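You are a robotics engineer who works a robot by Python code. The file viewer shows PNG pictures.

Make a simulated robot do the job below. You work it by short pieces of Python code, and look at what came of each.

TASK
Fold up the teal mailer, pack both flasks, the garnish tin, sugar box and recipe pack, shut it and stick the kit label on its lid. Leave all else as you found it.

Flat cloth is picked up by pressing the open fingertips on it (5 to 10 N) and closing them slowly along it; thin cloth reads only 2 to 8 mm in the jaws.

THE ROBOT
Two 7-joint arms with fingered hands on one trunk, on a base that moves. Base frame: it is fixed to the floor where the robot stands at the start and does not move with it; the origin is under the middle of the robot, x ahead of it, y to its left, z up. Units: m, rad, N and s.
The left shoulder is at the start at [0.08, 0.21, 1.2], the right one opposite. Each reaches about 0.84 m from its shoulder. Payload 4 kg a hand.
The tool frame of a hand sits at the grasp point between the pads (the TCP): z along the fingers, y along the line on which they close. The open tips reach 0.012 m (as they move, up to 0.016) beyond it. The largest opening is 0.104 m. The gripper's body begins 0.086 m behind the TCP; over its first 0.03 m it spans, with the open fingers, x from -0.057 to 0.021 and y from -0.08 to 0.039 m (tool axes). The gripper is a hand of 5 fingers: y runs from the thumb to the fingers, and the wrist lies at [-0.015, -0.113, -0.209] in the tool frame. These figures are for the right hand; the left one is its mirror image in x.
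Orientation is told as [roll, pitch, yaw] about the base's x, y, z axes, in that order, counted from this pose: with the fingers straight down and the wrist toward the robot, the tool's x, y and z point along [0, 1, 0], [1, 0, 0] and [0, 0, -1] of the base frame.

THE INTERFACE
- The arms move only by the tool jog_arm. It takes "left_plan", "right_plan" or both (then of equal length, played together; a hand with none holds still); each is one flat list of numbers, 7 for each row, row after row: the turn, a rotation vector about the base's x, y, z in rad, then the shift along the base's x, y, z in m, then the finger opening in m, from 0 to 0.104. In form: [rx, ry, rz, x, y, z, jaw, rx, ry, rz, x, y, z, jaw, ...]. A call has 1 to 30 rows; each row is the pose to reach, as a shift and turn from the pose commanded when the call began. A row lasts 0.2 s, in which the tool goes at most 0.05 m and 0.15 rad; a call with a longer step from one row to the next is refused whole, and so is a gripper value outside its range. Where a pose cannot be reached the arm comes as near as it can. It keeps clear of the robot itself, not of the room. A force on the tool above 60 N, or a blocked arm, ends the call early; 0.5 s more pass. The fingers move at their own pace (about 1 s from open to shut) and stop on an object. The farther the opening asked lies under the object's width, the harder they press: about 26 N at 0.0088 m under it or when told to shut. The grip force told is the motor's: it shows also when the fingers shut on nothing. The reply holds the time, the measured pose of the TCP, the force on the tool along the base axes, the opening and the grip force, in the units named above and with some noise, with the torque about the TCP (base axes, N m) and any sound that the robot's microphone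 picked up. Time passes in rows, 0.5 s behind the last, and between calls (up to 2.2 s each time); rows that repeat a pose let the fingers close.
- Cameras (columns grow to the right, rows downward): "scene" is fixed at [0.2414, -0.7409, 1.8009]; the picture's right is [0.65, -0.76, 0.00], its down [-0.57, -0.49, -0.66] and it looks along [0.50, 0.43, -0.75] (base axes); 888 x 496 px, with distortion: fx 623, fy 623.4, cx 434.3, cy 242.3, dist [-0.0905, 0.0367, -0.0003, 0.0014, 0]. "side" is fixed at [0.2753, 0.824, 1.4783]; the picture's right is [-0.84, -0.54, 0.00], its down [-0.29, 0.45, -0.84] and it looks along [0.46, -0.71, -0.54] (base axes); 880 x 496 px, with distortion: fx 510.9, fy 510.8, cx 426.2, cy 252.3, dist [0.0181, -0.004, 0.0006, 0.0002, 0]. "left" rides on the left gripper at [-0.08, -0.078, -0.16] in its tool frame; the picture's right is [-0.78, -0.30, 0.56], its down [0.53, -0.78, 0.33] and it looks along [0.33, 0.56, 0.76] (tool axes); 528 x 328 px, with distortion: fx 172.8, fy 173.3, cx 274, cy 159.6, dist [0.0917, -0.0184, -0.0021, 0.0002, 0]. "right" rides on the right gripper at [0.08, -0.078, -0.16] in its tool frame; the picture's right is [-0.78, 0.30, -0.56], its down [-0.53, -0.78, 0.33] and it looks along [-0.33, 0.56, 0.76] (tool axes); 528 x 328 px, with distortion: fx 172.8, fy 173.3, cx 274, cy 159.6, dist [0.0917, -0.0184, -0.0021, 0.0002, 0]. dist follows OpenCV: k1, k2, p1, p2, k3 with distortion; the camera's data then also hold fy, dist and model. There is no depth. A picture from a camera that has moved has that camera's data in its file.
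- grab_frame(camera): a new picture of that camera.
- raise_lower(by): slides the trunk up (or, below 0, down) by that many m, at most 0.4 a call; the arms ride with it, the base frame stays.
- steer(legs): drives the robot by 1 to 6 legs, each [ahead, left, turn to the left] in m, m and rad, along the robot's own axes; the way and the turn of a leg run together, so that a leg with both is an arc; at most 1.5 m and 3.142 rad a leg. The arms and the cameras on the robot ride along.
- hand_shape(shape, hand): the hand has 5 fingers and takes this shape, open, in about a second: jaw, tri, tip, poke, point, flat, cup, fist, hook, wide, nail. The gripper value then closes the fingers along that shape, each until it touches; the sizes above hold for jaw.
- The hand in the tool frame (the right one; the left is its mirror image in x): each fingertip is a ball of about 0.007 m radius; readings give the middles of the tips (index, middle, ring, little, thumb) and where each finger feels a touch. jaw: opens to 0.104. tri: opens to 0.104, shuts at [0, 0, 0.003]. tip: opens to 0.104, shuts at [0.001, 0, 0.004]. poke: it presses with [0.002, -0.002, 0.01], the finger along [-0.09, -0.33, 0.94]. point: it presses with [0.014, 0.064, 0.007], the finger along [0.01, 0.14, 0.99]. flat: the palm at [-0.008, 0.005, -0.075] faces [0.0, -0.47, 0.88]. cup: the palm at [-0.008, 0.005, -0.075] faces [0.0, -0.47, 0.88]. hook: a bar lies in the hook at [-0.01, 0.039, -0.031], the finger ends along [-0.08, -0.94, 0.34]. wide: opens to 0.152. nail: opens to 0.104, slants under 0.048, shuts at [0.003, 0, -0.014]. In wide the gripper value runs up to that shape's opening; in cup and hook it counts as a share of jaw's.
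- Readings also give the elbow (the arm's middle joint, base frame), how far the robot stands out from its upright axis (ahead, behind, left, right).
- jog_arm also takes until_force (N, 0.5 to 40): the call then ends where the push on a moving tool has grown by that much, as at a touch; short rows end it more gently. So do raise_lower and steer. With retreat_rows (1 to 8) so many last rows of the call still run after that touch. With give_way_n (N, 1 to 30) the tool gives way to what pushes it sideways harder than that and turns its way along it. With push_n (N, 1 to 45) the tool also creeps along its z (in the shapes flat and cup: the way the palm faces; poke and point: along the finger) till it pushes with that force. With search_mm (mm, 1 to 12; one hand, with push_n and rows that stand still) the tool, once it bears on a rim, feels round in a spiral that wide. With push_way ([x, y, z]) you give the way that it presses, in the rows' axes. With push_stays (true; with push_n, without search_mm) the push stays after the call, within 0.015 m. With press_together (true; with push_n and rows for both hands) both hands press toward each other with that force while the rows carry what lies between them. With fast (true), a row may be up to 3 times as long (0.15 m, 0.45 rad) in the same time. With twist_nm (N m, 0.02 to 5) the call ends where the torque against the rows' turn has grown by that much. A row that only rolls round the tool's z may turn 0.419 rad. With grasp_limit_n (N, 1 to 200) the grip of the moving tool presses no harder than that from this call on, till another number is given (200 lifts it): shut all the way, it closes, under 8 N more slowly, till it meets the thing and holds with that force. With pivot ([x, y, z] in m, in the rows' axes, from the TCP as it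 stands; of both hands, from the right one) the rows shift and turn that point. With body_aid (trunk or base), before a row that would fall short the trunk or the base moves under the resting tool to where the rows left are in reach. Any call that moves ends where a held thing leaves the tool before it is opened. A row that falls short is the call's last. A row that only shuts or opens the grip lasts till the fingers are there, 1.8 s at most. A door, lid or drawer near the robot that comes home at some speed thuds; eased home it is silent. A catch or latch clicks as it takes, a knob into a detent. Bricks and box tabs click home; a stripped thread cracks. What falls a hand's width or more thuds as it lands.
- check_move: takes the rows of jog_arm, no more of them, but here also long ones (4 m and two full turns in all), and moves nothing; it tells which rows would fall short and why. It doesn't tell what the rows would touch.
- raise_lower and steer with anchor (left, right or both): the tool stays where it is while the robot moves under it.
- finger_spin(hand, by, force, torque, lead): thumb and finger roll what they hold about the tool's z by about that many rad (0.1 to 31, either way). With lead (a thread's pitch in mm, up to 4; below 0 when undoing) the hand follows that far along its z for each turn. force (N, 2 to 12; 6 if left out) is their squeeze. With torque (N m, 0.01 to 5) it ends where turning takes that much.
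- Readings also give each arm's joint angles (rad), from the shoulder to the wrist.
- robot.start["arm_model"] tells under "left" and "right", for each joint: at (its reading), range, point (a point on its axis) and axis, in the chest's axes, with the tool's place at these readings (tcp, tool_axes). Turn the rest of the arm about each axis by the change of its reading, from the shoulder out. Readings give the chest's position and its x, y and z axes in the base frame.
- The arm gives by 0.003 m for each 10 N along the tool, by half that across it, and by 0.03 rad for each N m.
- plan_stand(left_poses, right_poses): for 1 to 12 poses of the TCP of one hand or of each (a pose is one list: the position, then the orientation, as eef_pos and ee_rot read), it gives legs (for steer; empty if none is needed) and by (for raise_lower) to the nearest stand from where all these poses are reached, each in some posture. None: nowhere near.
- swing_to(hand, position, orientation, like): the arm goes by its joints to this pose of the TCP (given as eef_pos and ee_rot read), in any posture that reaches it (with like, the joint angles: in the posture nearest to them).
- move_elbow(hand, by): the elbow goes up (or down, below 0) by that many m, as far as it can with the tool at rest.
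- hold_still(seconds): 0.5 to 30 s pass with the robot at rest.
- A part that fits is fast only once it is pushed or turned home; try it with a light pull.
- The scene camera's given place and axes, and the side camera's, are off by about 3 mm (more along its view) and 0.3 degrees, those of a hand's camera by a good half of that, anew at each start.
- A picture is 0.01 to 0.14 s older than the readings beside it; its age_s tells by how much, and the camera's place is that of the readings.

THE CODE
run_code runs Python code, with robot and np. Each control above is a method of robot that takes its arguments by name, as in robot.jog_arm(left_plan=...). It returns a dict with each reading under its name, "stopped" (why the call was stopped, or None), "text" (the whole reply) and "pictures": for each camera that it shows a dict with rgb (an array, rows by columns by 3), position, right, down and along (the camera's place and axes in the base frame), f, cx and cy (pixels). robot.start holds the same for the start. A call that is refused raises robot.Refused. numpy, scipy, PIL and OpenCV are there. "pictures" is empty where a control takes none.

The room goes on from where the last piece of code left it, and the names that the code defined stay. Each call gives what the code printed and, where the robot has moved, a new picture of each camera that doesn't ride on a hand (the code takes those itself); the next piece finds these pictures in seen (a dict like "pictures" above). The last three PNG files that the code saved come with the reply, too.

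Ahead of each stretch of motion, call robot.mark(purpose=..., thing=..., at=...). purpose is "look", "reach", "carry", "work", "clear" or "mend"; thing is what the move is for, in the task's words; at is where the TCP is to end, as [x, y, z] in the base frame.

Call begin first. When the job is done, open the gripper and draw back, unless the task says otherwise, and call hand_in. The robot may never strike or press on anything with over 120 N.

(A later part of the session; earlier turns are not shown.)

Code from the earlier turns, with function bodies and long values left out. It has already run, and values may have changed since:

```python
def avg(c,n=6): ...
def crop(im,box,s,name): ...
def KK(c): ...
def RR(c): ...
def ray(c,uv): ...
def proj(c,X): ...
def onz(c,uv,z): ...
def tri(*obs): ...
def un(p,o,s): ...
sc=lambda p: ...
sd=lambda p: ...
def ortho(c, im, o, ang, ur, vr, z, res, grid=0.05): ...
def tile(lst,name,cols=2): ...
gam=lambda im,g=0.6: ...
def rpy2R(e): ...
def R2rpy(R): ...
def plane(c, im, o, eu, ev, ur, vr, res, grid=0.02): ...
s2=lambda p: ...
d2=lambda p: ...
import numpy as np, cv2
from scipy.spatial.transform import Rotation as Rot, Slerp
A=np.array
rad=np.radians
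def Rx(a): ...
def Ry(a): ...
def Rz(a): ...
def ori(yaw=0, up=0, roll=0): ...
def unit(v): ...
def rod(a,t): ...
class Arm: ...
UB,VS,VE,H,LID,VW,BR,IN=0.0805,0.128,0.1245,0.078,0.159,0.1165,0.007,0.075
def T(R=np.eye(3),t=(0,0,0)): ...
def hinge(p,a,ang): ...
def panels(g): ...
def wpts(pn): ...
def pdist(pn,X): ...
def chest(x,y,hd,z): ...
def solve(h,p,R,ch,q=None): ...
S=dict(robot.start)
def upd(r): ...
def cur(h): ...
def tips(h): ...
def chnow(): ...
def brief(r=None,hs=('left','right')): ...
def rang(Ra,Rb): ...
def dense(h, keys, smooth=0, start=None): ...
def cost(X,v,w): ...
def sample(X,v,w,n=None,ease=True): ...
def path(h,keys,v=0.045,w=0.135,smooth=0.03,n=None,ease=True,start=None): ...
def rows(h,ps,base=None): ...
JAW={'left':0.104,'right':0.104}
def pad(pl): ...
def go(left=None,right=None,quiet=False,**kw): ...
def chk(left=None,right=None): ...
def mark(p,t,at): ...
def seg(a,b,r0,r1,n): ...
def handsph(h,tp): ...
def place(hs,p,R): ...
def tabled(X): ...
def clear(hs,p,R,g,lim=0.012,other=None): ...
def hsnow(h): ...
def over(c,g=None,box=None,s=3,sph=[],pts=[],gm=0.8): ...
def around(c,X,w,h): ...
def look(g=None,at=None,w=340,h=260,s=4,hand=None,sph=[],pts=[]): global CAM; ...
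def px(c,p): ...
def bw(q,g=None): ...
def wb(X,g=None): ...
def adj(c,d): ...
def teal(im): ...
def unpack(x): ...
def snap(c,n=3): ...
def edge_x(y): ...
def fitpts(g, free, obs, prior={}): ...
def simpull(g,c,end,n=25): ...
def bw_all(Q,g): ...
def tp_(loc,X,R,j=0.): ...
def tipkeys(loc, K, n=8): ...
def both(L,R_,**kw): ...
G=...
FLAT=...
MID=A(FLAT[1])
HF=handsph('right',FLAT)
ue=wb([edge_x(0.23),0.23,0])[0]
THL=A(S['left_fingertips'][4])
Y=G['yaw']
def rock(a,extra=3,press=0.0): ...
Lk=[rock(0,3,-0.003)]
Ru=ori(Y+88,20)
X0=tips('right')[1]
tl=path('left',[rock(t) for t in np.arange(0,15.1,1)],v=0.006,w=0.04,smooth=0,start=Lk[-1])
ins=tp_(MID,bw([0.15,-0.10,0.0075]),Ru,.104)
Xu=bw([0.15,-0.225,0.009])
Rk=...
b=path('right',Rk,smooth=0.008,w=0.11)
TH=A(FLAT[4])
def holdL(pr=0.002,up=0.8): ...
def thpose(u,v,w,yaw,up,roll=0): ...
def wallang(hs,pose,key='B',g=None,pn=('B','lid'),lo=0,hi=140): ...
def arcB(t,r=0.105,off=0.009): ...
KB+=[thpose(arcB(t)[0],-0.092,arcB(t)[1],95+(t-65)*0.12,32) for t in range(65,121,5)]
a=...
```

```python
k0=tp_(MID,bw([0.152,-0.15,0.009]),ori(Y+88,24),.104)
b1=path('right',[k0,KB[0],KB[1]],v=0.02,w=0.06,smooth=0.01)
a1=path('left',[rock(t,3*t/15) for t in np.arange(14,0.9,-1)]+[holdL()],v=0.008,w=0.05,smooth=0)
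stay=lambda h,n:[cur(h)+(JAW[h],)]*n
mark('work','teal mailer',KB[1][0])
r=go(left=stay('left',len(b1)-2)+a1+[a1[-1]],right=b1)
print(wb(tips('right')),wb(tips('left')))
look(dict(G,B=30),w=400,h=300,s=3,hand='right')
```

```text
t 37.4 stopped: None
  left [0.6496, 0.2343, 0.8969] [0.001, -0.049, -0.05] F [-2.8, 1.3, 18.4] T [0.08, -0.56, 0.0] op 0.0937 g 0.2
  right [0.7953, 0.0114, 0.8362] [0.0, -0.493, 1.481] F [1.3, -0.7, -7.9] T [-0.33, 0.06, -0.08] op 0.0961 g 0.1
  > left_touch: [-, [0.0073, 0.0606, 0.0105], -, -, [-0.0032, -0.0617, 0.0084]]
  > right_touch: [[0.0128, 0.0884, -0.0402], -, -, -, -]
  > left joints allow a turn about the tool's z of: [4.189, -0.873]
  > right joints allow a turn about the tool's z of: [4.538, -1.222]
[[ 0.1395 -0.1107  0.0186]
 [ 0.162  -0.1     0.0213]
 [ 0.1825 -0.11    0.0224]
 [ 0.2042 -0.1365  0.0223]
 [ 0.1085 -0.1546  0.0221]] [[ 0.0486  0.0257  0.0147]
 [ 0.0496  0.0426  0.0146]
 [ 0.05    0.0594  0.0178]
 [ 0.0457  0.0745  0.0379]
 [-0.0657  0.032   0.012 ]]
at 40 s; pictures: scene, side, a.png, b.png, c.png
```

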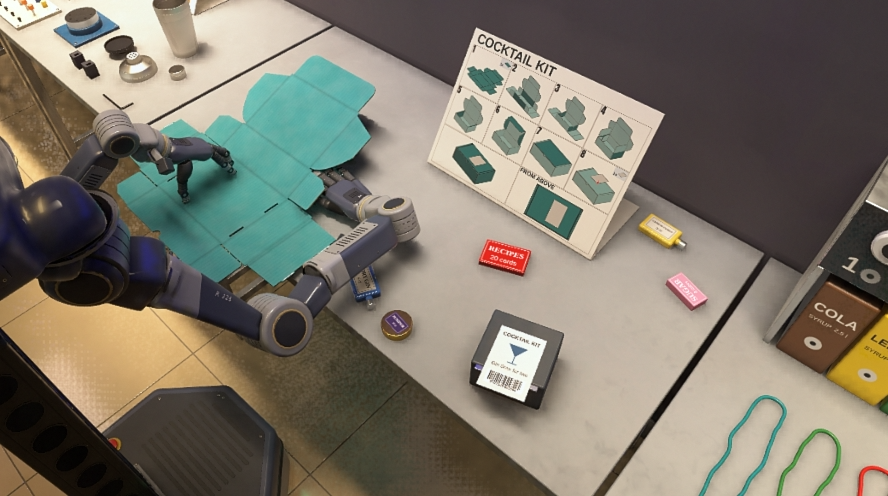

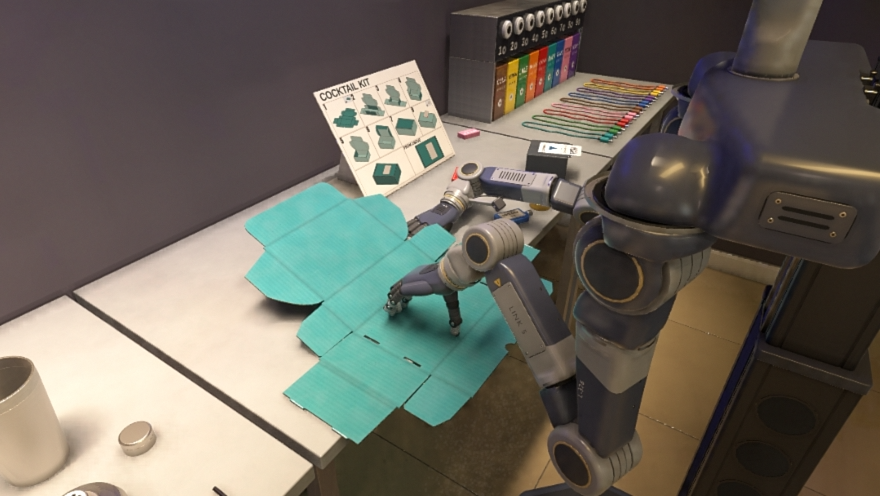

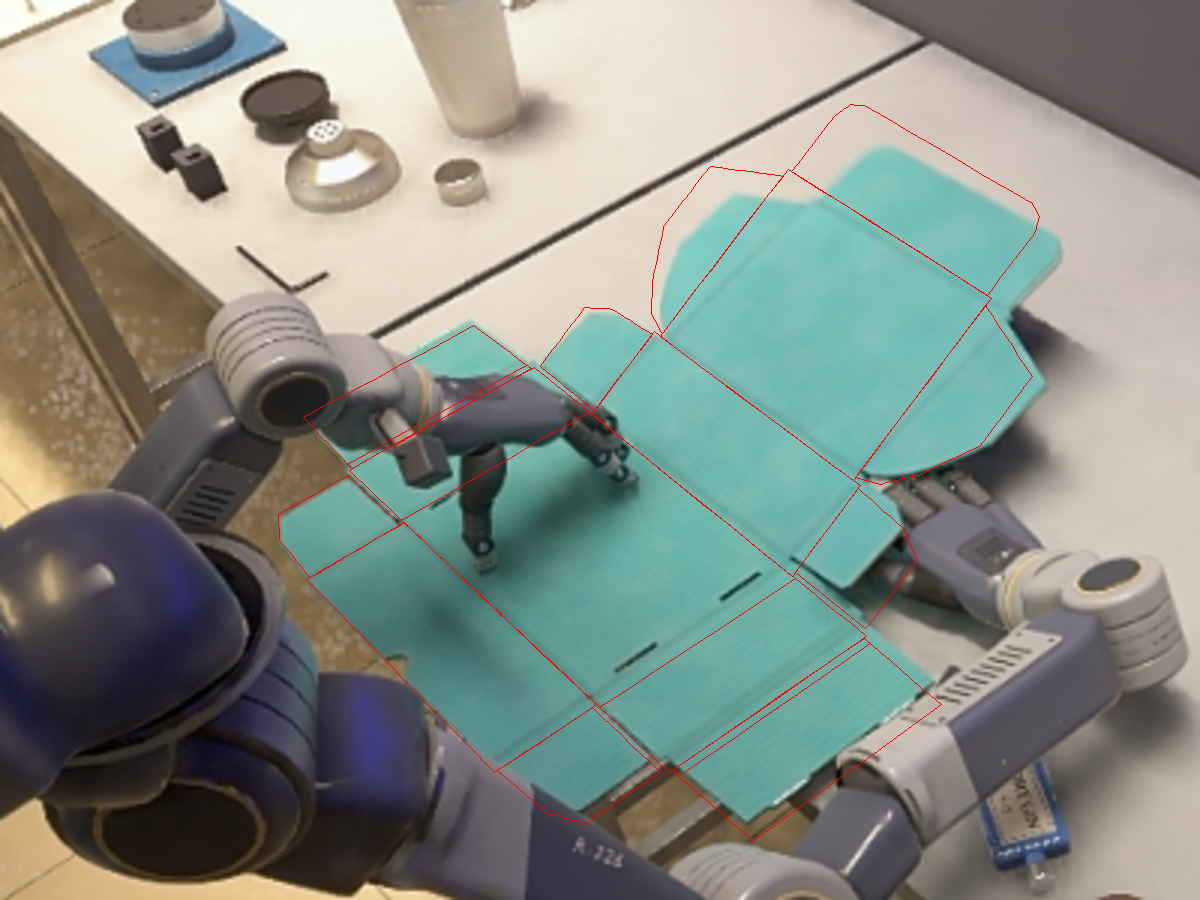

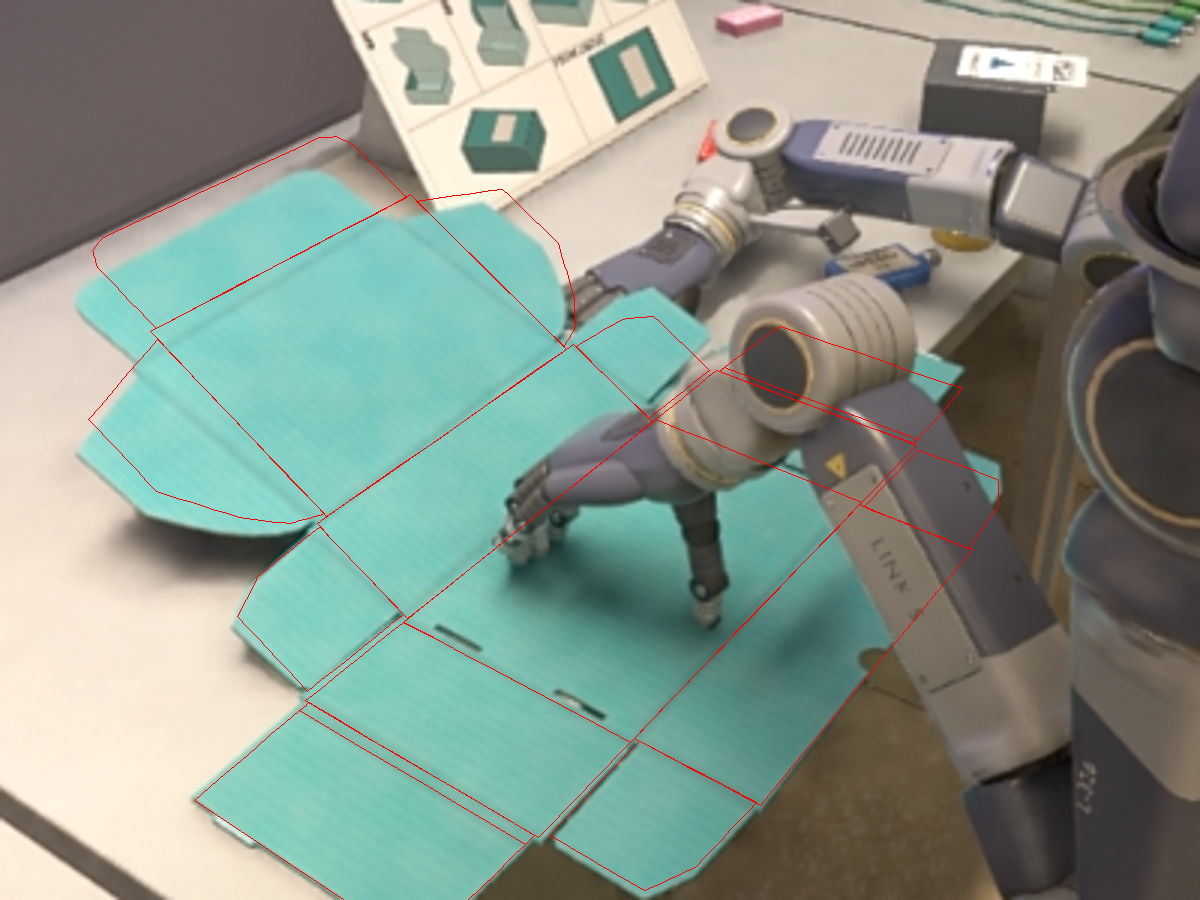

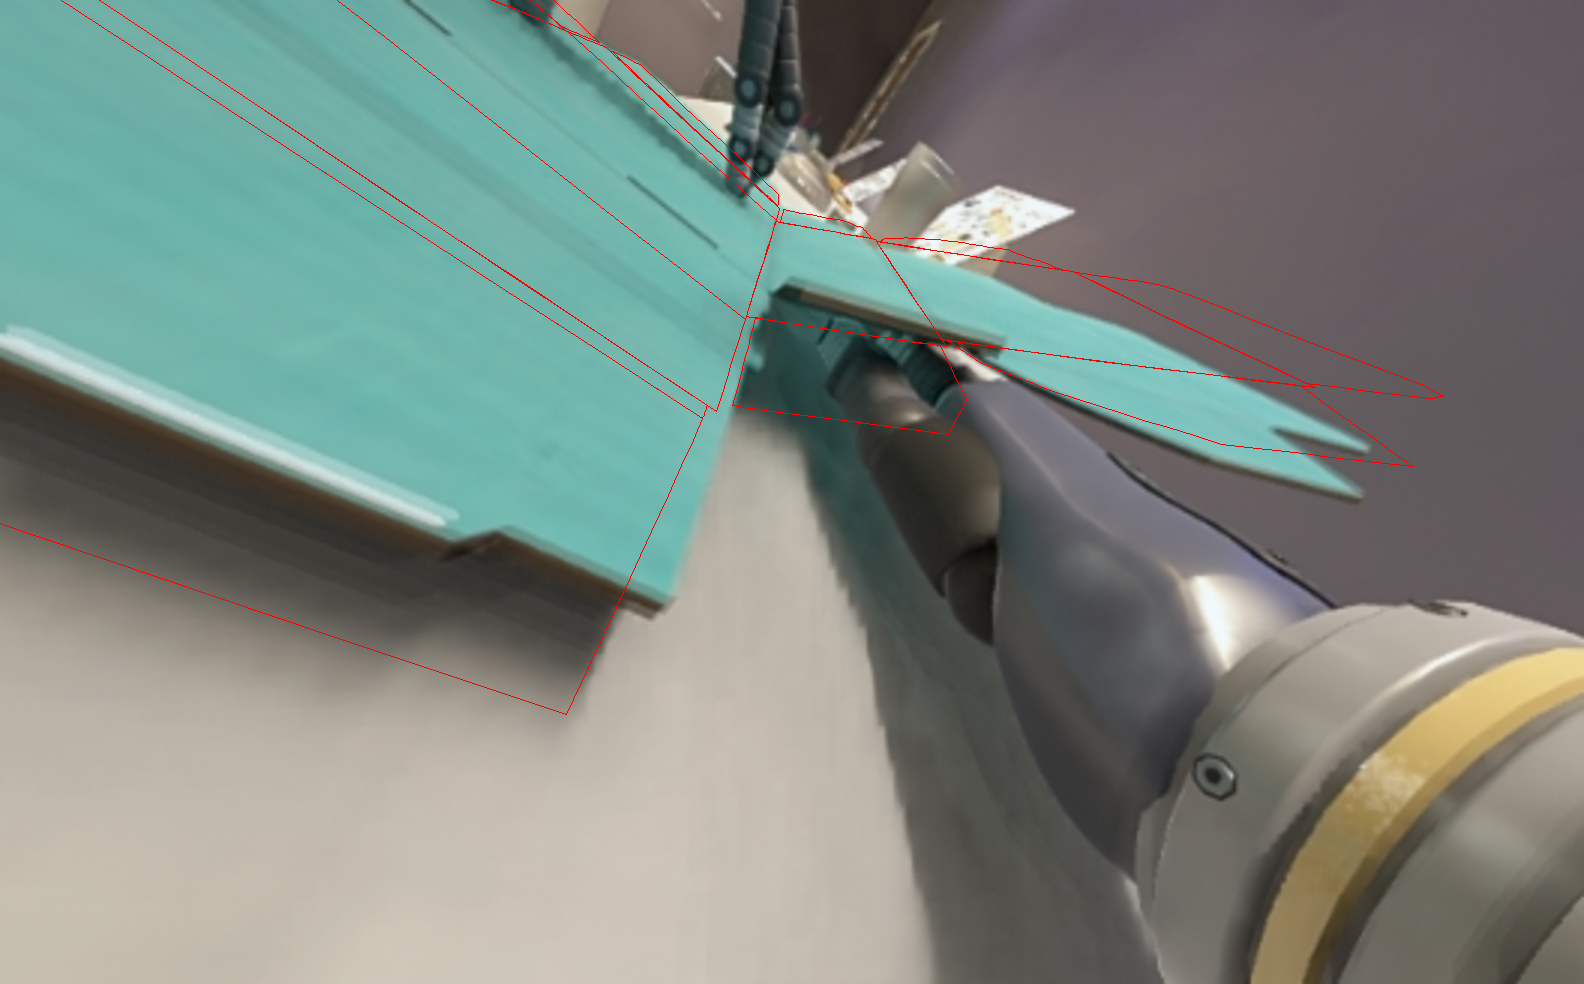

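```python
p,R=cur('left')
mark('work','teal mailer',KB[6][0])
R2=Rot.from_rotvec(Rz(Y)@[0,0.012,0]).as_matrix()@R
r=go(left=[(p-[0,0,0.002],R2,0.104),(p-[0,0,0.004],R2,0.104),(p-[0,0,0.004],R2,0.104)],push_n=24,push_stays=True)
print(wb(tips('left')))
b=path('right',KB[2:7],v=0.014,w=0.06,smooth=0.01)
r=go(right=b+[b[-1]]*2)
print(wb(tips('right')),wb(tips('left')))
look(dict(G,B=70),at=bw([.08,0,.1]),w=400,h=300,s=3,hand='right')
```

```text
t 41.6 stopped: None
  left [0.6509, 0.2336, 0.8939] [0.005, -0.043, -0.052] F [-2.8, 2.7, 21.1] T [0.11, -0.54, 0.02] op 0.0939 g 0.0
  right [0.7956, 0.0109, 0.8364] [-0.002, -0.495, 1.481] F [2.6, -2.1, -7.5] T [-0.3, 0.01, -0.08] op 0.0 g 0.1
  > left_still pressing with: 24
  > left_touch: [-, [0.0096, 0.0617, 0.0111], -, -, [-0.0035, -0.0622, 0.0079]]
  > right_touch: [[0.0146, 0.0898, -0.04], -, -, -, [0.0481, 0.0632, -0.047]]
  > left joints allow a turn about the tool's z of: [4.189, -0.873]
[[ 0.0499  0.025   0.0113]
 [ 0.0507  0.0432  0.0111]
 [ 0.0514  0.0587  0.0145]
 [ 0.0473  0.0736  0.0347]
 [-0.0641  0.0297  0.0091]]
t 44.6 stopped: None
  left [0.6544, 0.237, 0.8976] [0.0, -0.054, -0.03] F [4.7, 5.0, 25.4] T [0.13, -0.72, 0.51] op 0.0932 g 0.1
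  right [0.8103, 0.0819, 0.9103] [-0.003, -0.581, 1.63] F [-1.7, -4.5, -9.2] T [0.56, -0.2, 0.03] op 0.0958 g 0.1
  > left_mean force: [3.98, 5.89, 25.7]
  > left_still pressing with: 24
  > left_touch: [-, [0.0069, 0.0655, 0.0115], -, -, [-0.0069, -0.0591, 0.0084]]
  > right_mean force: [-0.75, -5.48, -9.23]
  > right_touch: [[0.0193, 0.0638, -0.0563], -, -, -, [0.0262, 0.0326, -0.0618]]
  > right joints allow a turn about the tool's z of: [4.189, -0.698]
[[ 0.1386 -0.0476  0.1018]
 [ 0.1613 -0.0337  0.1026]
 [ 0.1831 -0.0407  0.1029]
 [ 0.2084 -0.0636  0.1006]
 [ 0.1175 -0.0944  0.0997]] [[ 0.0534  0.0298  0.0157]
 [ 0.0567  0.0467  0.0154]
 [ 0.054   0.0635  0.0187]
 [ 0.0494  0.0785  0.0388]
 [-0.0576  0.0297  0.0111]]
at 47 s; pictures: scene, side, a.png, b.png, c.png
```

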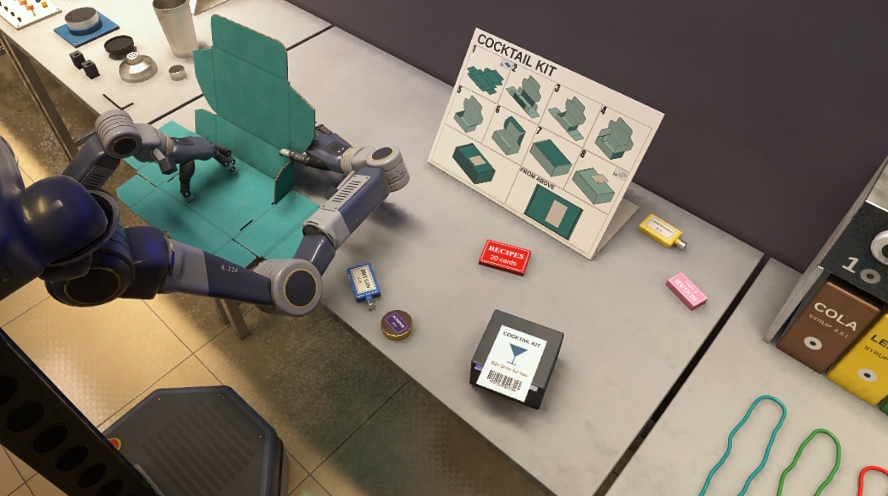

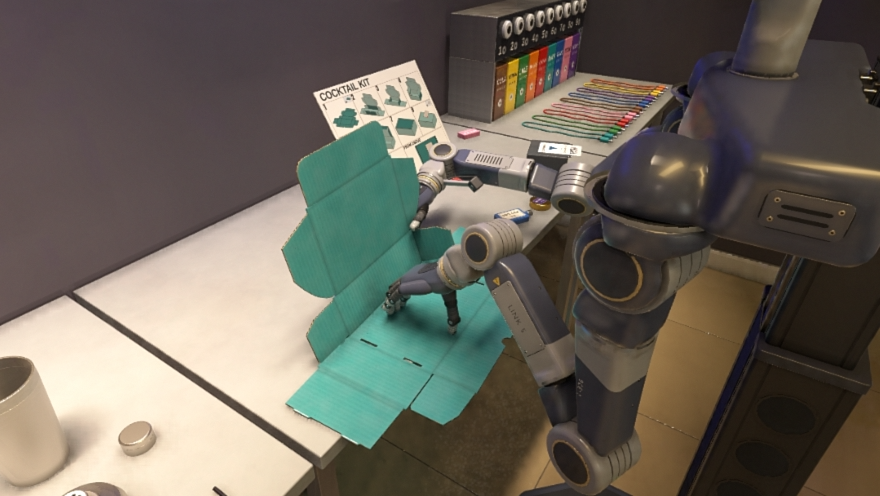

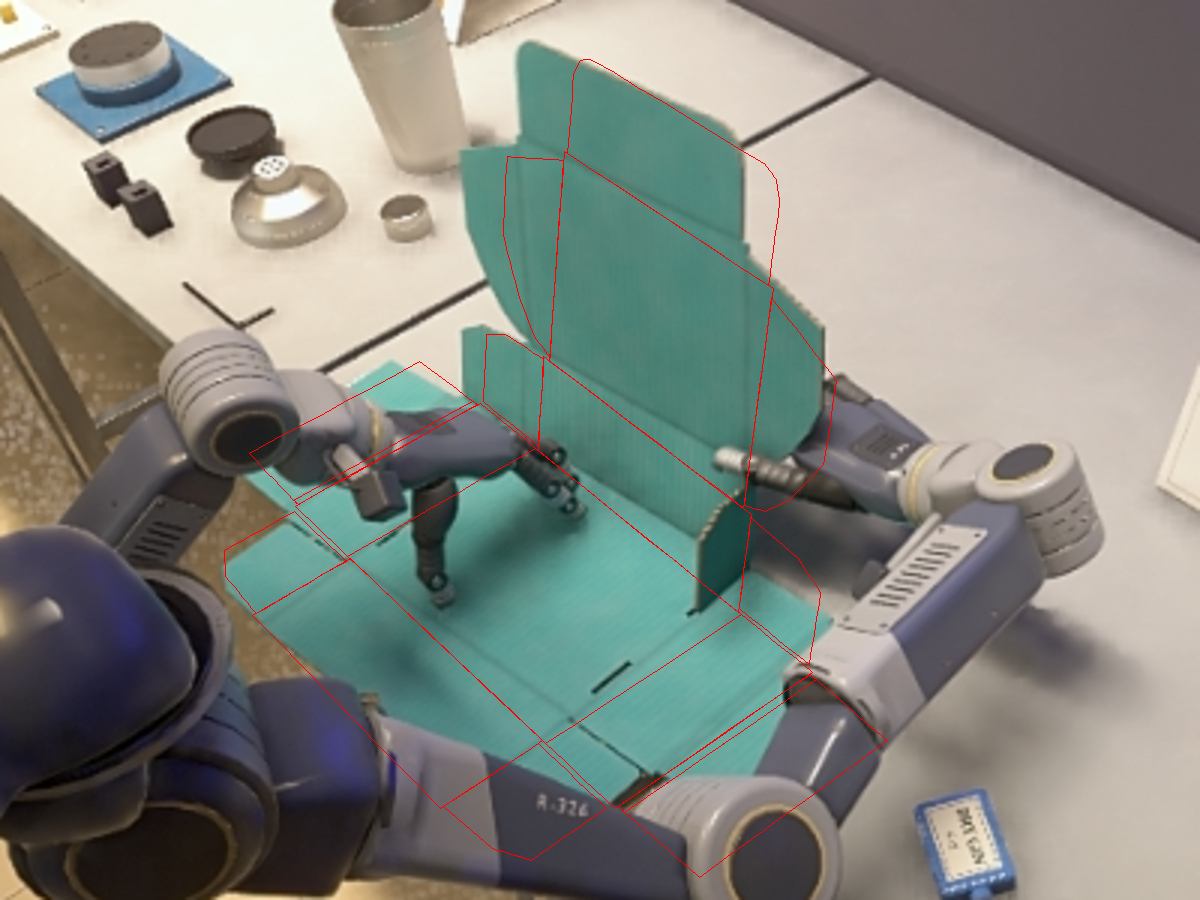

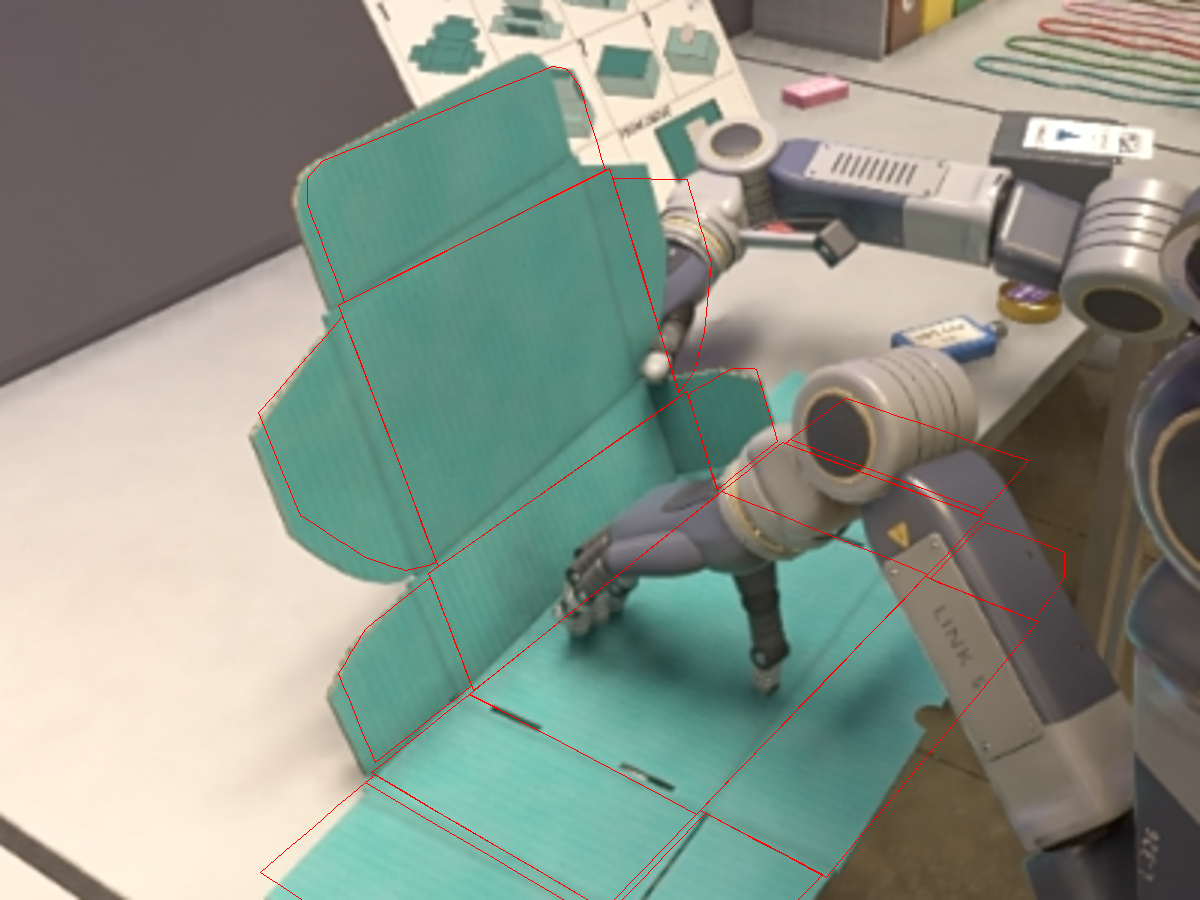

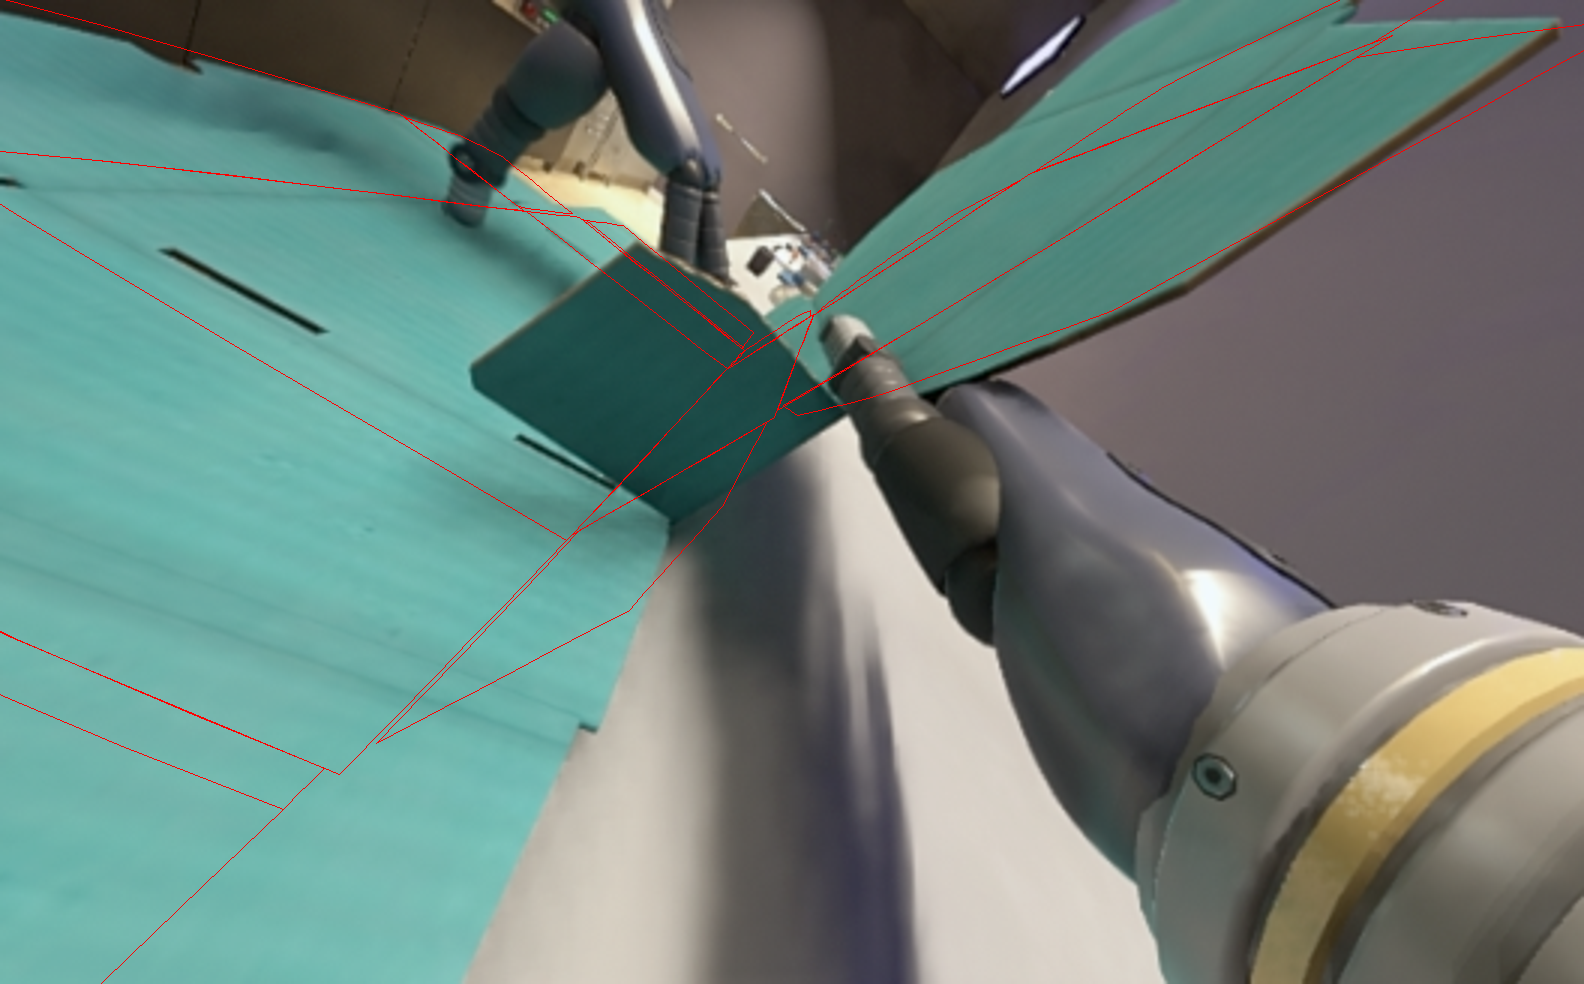

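```python
p,R=cur('right')
k=[(p+Rz(Y)@A([0.003,-0.02,-0.012]),R,.104),(p+Rz(Y)@A([0.01,-0.05,-0.018]),R,.104),(p+Rz(Y)@A([0.022,-0.10,-0.022]),R,.104)]
b=path('right',k,v=0.02,smooth=0.01)
mark('mend','teal mailer',k[-1][0])
r=go(right=b)
print(wb(tips('right')),wb(tips('left')))
look(None,at=bw([.08,0,.1]),w=400,h=300,s=3.5,hand='right')
```

```text
t 49.8 stopped: None
  left [0.6501, 0.2305, 0.8934] [0.0, -0.029, -0.067] F [1.3, -2.4, 24.2] T [0.04, 0.1, -0.38] op 0.0927 g 0.1
  right [0.8263, -0.0187, 0.8915] [0.003, -0.572, 1.629] F [-0.2, -0.8, -1.1] T [-0.07, 0.06, -0.08] op 0.0958 g 0.0
  > left_still pressing with: 24
  > left_touch: [-, [0.0101, 0.0584, 0.0115], -, -, [-0.002, -0.0616, 0.0083]]
  > right_touch: [[0.0156, 0.0986, -0.0301], -, -, -, -]
  > right joints allow a turn about the tool's z of: [4.189, -0.175]
[[ 0.1626 -0.1476  0.0818]
 [ 0.1827 -0.1326  0.083 ]
 [ 0.2046 -0.1395  0.0833]
 [ 0.2299 -0.1624  0.0811]
 [ 0.1368 -0.194   0.0805]] [[ 0.0492  0.0209  0.01  ]
 [ 0.0479  0.0382  0.0104]
 [ 0.0512  0.0546  0.013 ]
 [ 0.0476  0.0698  0.0332]
 [-0.0652  0.0299  0.0094]]
at 53 s; pictures: scene, side, a.png, b.png, c.png
```

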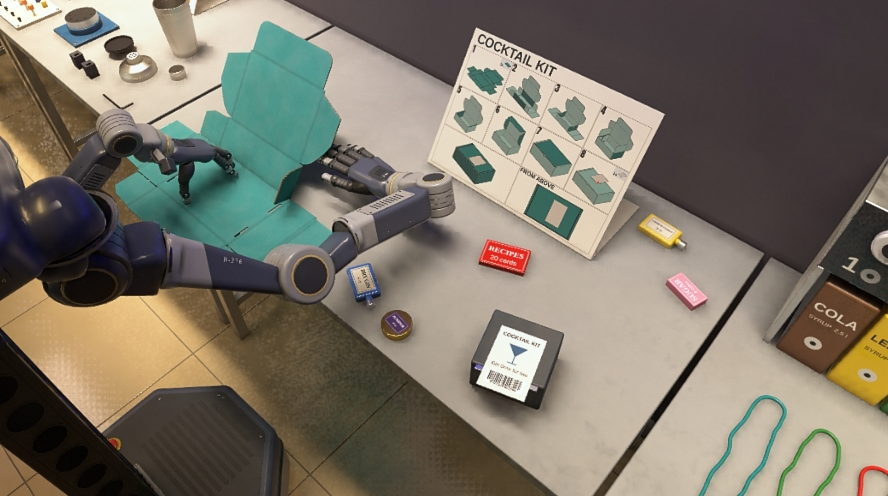

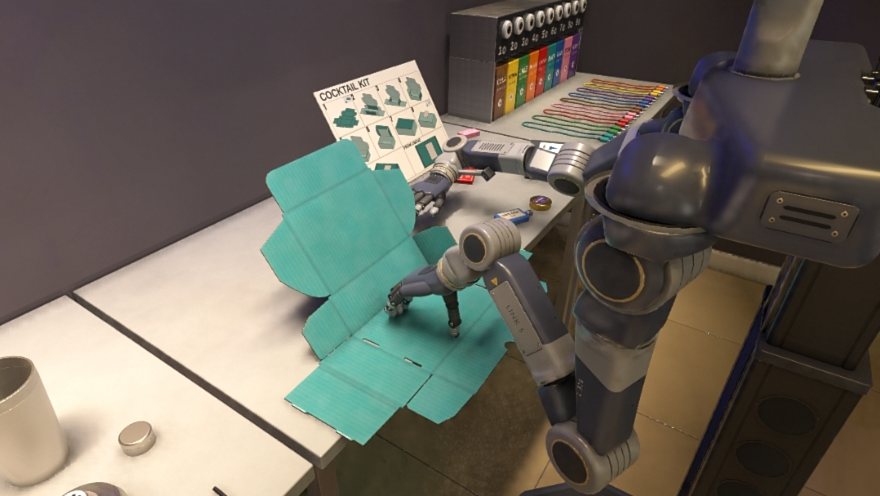

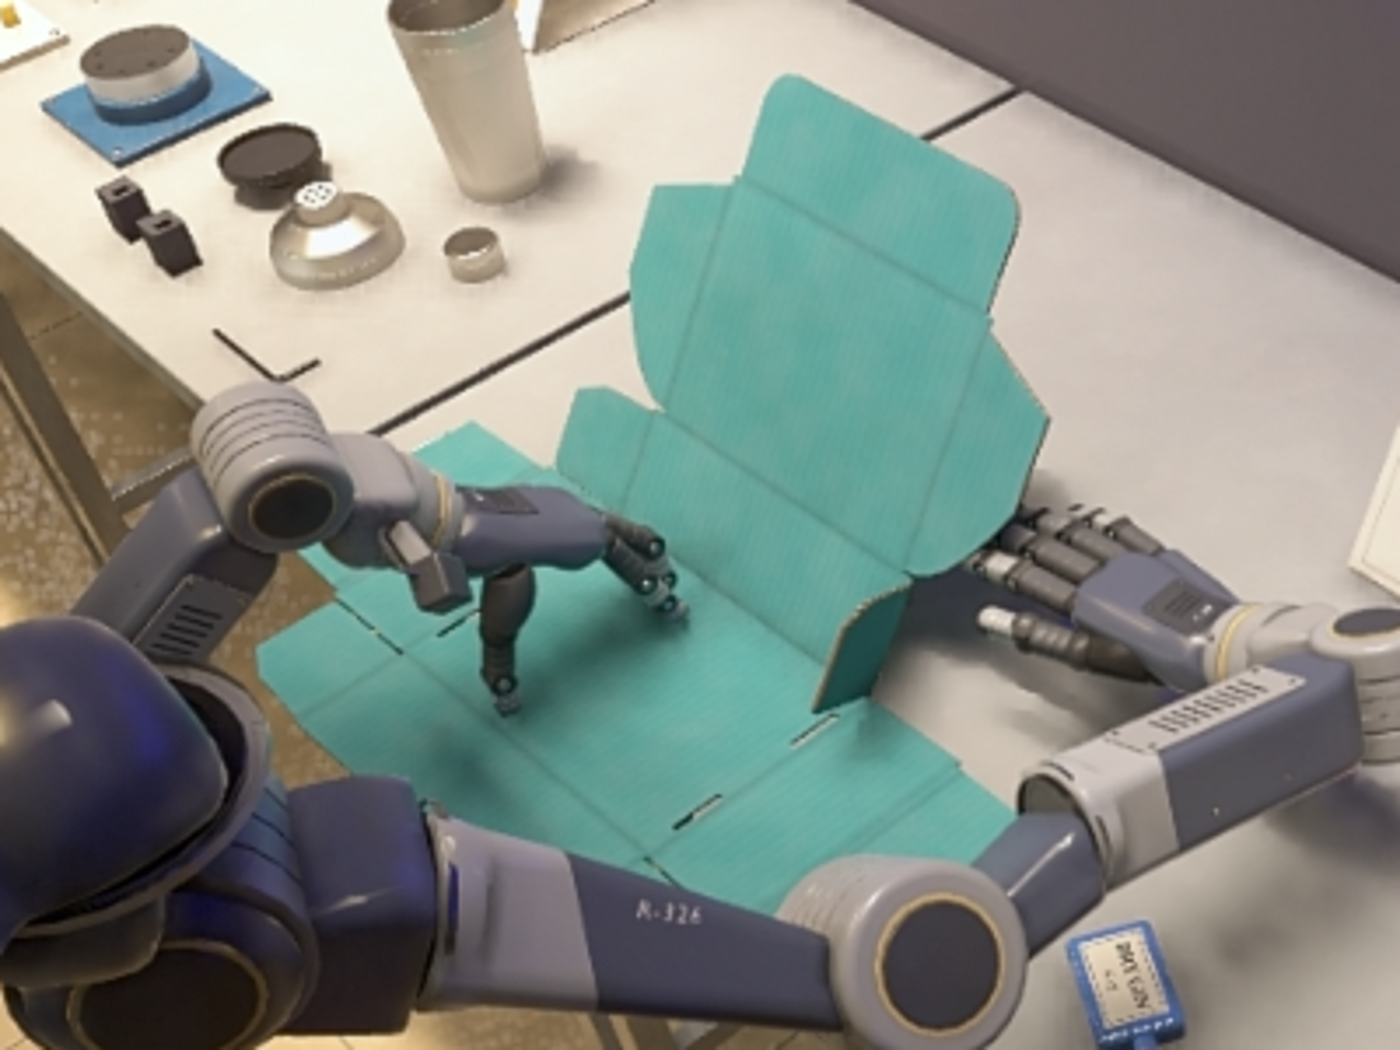

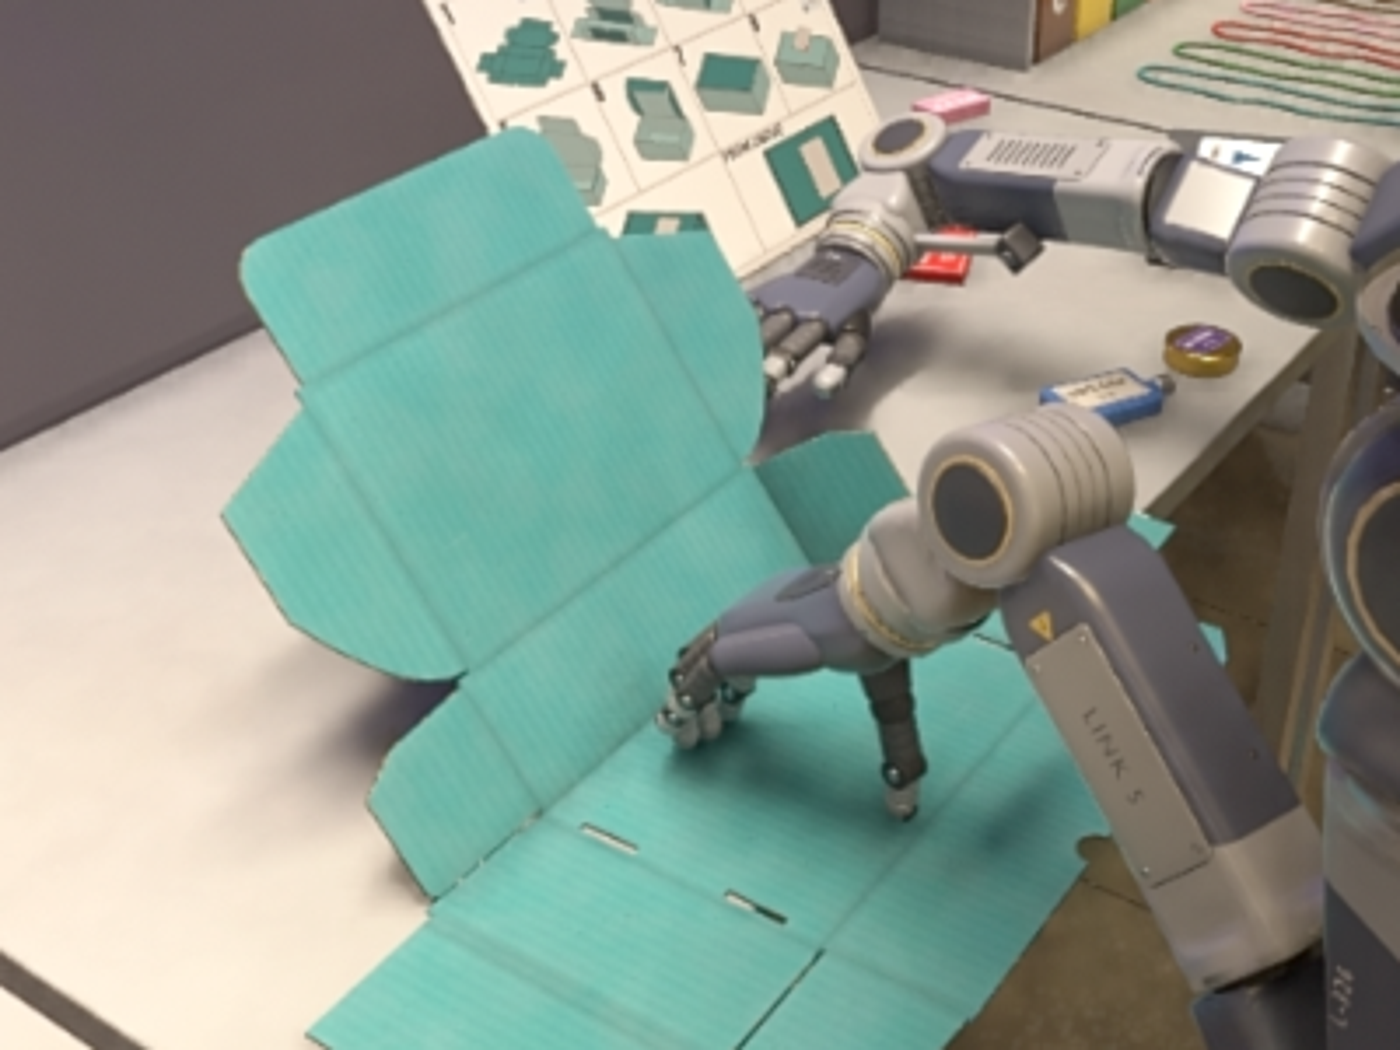

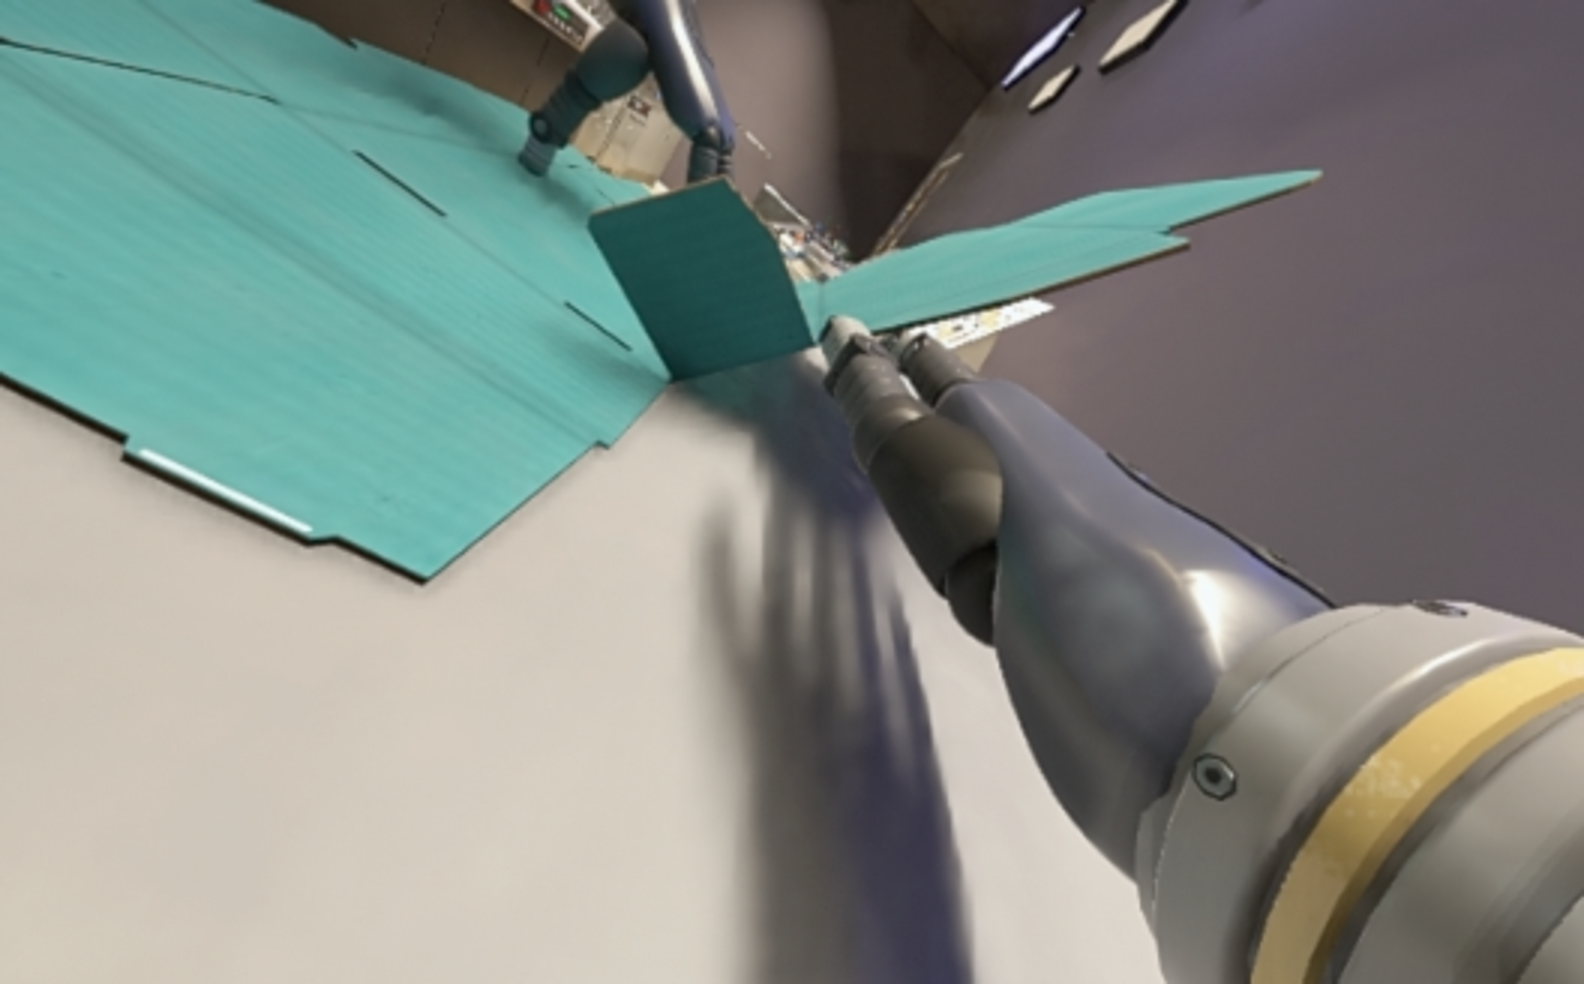

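```python
src=open('kit.py').read().replace("    def add(n,M,pts)","    if G('roll'): B=B@hinge((0,g.get('pivv',VS),0),(-1,0,0),g['roll'])\n    def add(n,M,pts)");open('kit.py','w').write(src);exec(src)
G=fitpts(dict(G,B=48,eBR=75),['x','y','yaw','B','lid','eBR','wR'],[('iL',(.0755,.288),'scene',(472,422)),('wR',(.287,-.186),'scene',(1049,418)),('wL',(.287,.186),'scene',(654,186)),('eBL',(.141,.2015),'scene',(579,390)),('bot',(.044,-.121),'scene',(814,729)),('bot',(-.044,-.121),'scene',(698,811)),('eBR',(.084,-.2015),'scene',(816,712)),
 ('iL',(.0755,.288),'side',(306,1035)),('wL',(.287,.186),'side',(221,516)),('wR',(.287,-.186),'side',(711,231)),('eBL',(.141,.2015),'side',(366,799)),('bot',(.044,.121),'side',(609,838)),('bot',(-.044,.121),'side',(755,906)),('eBR',(.141,-.2015),'side',(873,433)),('eBR',(.141,-.2015),'right',(725,179)),('iR',(.0755,-.288),'right',(426,581)),('wR',(.287,-.186),'right',(1188,245))])
for c in ('scene','side'):CAM[c]['s']=3
g0=fitpts(dict(G,B=66,eBR=80,tilt=3,piv=-.04,roll=2),['x','y','yaw','tilt','roll','B','lid','eBR','wR'],[('iL',(.0755,.288),'scene',(392,361)),('wR',(.287,-.186),'scene',(823,327)),('wL',(.287,.186),'scene',(460,150)),('eBL',(.141,.2015),'scene',(463,329)),('bot',(-.044,-.121),'scene',(612,677)),('eBR',(.084,-.2015),'scene',(697,609)),('bot',(-.0805,-.128),'scene',(571,719)),
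 ('wL',(.287,.186),'side',(250,432)),('wR',(.287,-.186),'side',(648,164)),('eBL',(.141,.2015),'side',(328,696)),('bot',(.044,.121),'side',(516,718)),('bot',(-.044,.121),'side',(647,778)),('eBR',(.141,-.2015),'side',(757,370)),('bot',(-.0805,.128),'side',(705,815))],prior={'tilt':3})
for c in ('scene','side'):CAM[c]['s']=3.5
print(S['right_joint angles'],S['chest position'],S['right_elbow'],wb(tips('left')))
```

```text
{'x': 0.6618, 'y': 0.2064, 'yaw': -0.4666, 'B': 52.58, 'lid': 2.122, 'eBR': 66.8102, 'wR': 5.9085} res [0.4 0.8 1.  0.9 0.3 1.4 2.1 0.8 1.  0.3 1.  0.7 1.3 0.9 1.  1.2 3.3]
{'x': 0.6685, 'y': 0.2073, 'yaw': 2.747, 'tilt': 2.5145, 'roll': 1.6816, 'B': 65.515, 'lid': 9.2971, 'eBR': 68.2167, 'wR': 0.6047} res [1.6 0.5 0.7 0.5 1.4 0.9 1.3 1.  1.  1.3 0.2 1.1 0.3 0.9]
[0.419, 1.066, -0.73, 0.428, 1.819, -1.689, -1.798] [0.249, 0.1274, 1.2002] [0.5565, -0.1975, 1.0437] [[ 0.046   0.0147  0.01  ]
 [ 0.0455  0.032   0.0104]
 [ 0.0495  0.0483  0.013 ]
 [ 0.0466  0.0636  0.0332]
 [-0.0679  0.0288  0.0094]]
at 53 s; pictures: none, as the robot has not moved
```

```python
Y=G['yaw'];Gr=dict(G,B=47,lid=0,wR=0)
def pp(g,n,u,v,off=0.):
    M=panels(g)[n][0];return M[:3,:3]@A([u,v,off])+M[:3,3]
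def touchang(hs,pose,key,g,pn,rng):
    X=place(hs,*pose[:2])
    for a in rng:
        P_=panels(dict(g,**{key:a}));d=np.min([pdist(P_[n],X[:,:3])-X[:,3] for n in pn],0)
        if d.min()<0: return a,hs[1][d.argmin()]
    return None,None
KE=[]
for ph,hd,up in ((85,88,-15),(67,88,-15),(50,85,-12),(33,80,-8),(18,72,-4),(6,65,0)):
    X=pp(dict(Gr,eBR=ph),'eBR',UB+0.036,-VE-0.060,0.0095);k=tp_(MID,X,ori(Y+hd,up),.104);KE.append(k)
    a,n=touchang(HF,k,'eBR',Gr,['eBR'],np.arange(-30,90,1.));print(ph,wb(X),a,n,clear(HF,*k[:2],dict(Gr,eBR=a if a is not None else 67),other=place(hsnow('left'),*cur('left'))))
X0=tips('right')[1]
app=tipkeys(MID,[(X0,cur('right')[1],.104),(bw([0.165,-0.205,0.09]),ori(Y+92,25),.104),(bw([0.075,-0.18,0.135]),ori(Y+88,0),.104),(bw([0.052,-0.125,0.11]),ori(Y+88,-15),.104),(KE[0][0]+KE[0][1]@MID,KE[0][1],.104)])
pa=path('right',app+KE[1:2],smooth=0.015,w=0.12)
for k in pa: print(clear(HF,*k[:2],dict(G,B=49),other=place(hsnow('left'),*cur('left'))))
chk(right=pa+KE)
```

```text
85 [ 0.0607 -0.1203  0.0677] 67.0 ringD eBR-ringD:-0
67 [ 0.0619 -0.1392  0.0665] 53.0 ringD eBR-ringD:-0
50 [ 0.067  -0.1558  0.0618] 38.0 ringT eBR-ringT:-1
33 [ 0.0753 -0.1696  0.054 ] 21.0 ringT eBR-ringT:-1
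18 [ 0.0849 -0.1786  0.0451] 8.0 ringT eBR-ringT:-1
6 [ 0.0936 -0.1832  0.037 ] -1.0 ringT eBR-ringT:-1
wR-idxT:2







eBR-ringD:3
eBR-midD:-8
every row is in reach
at 55 s; pictures: scene, side
```

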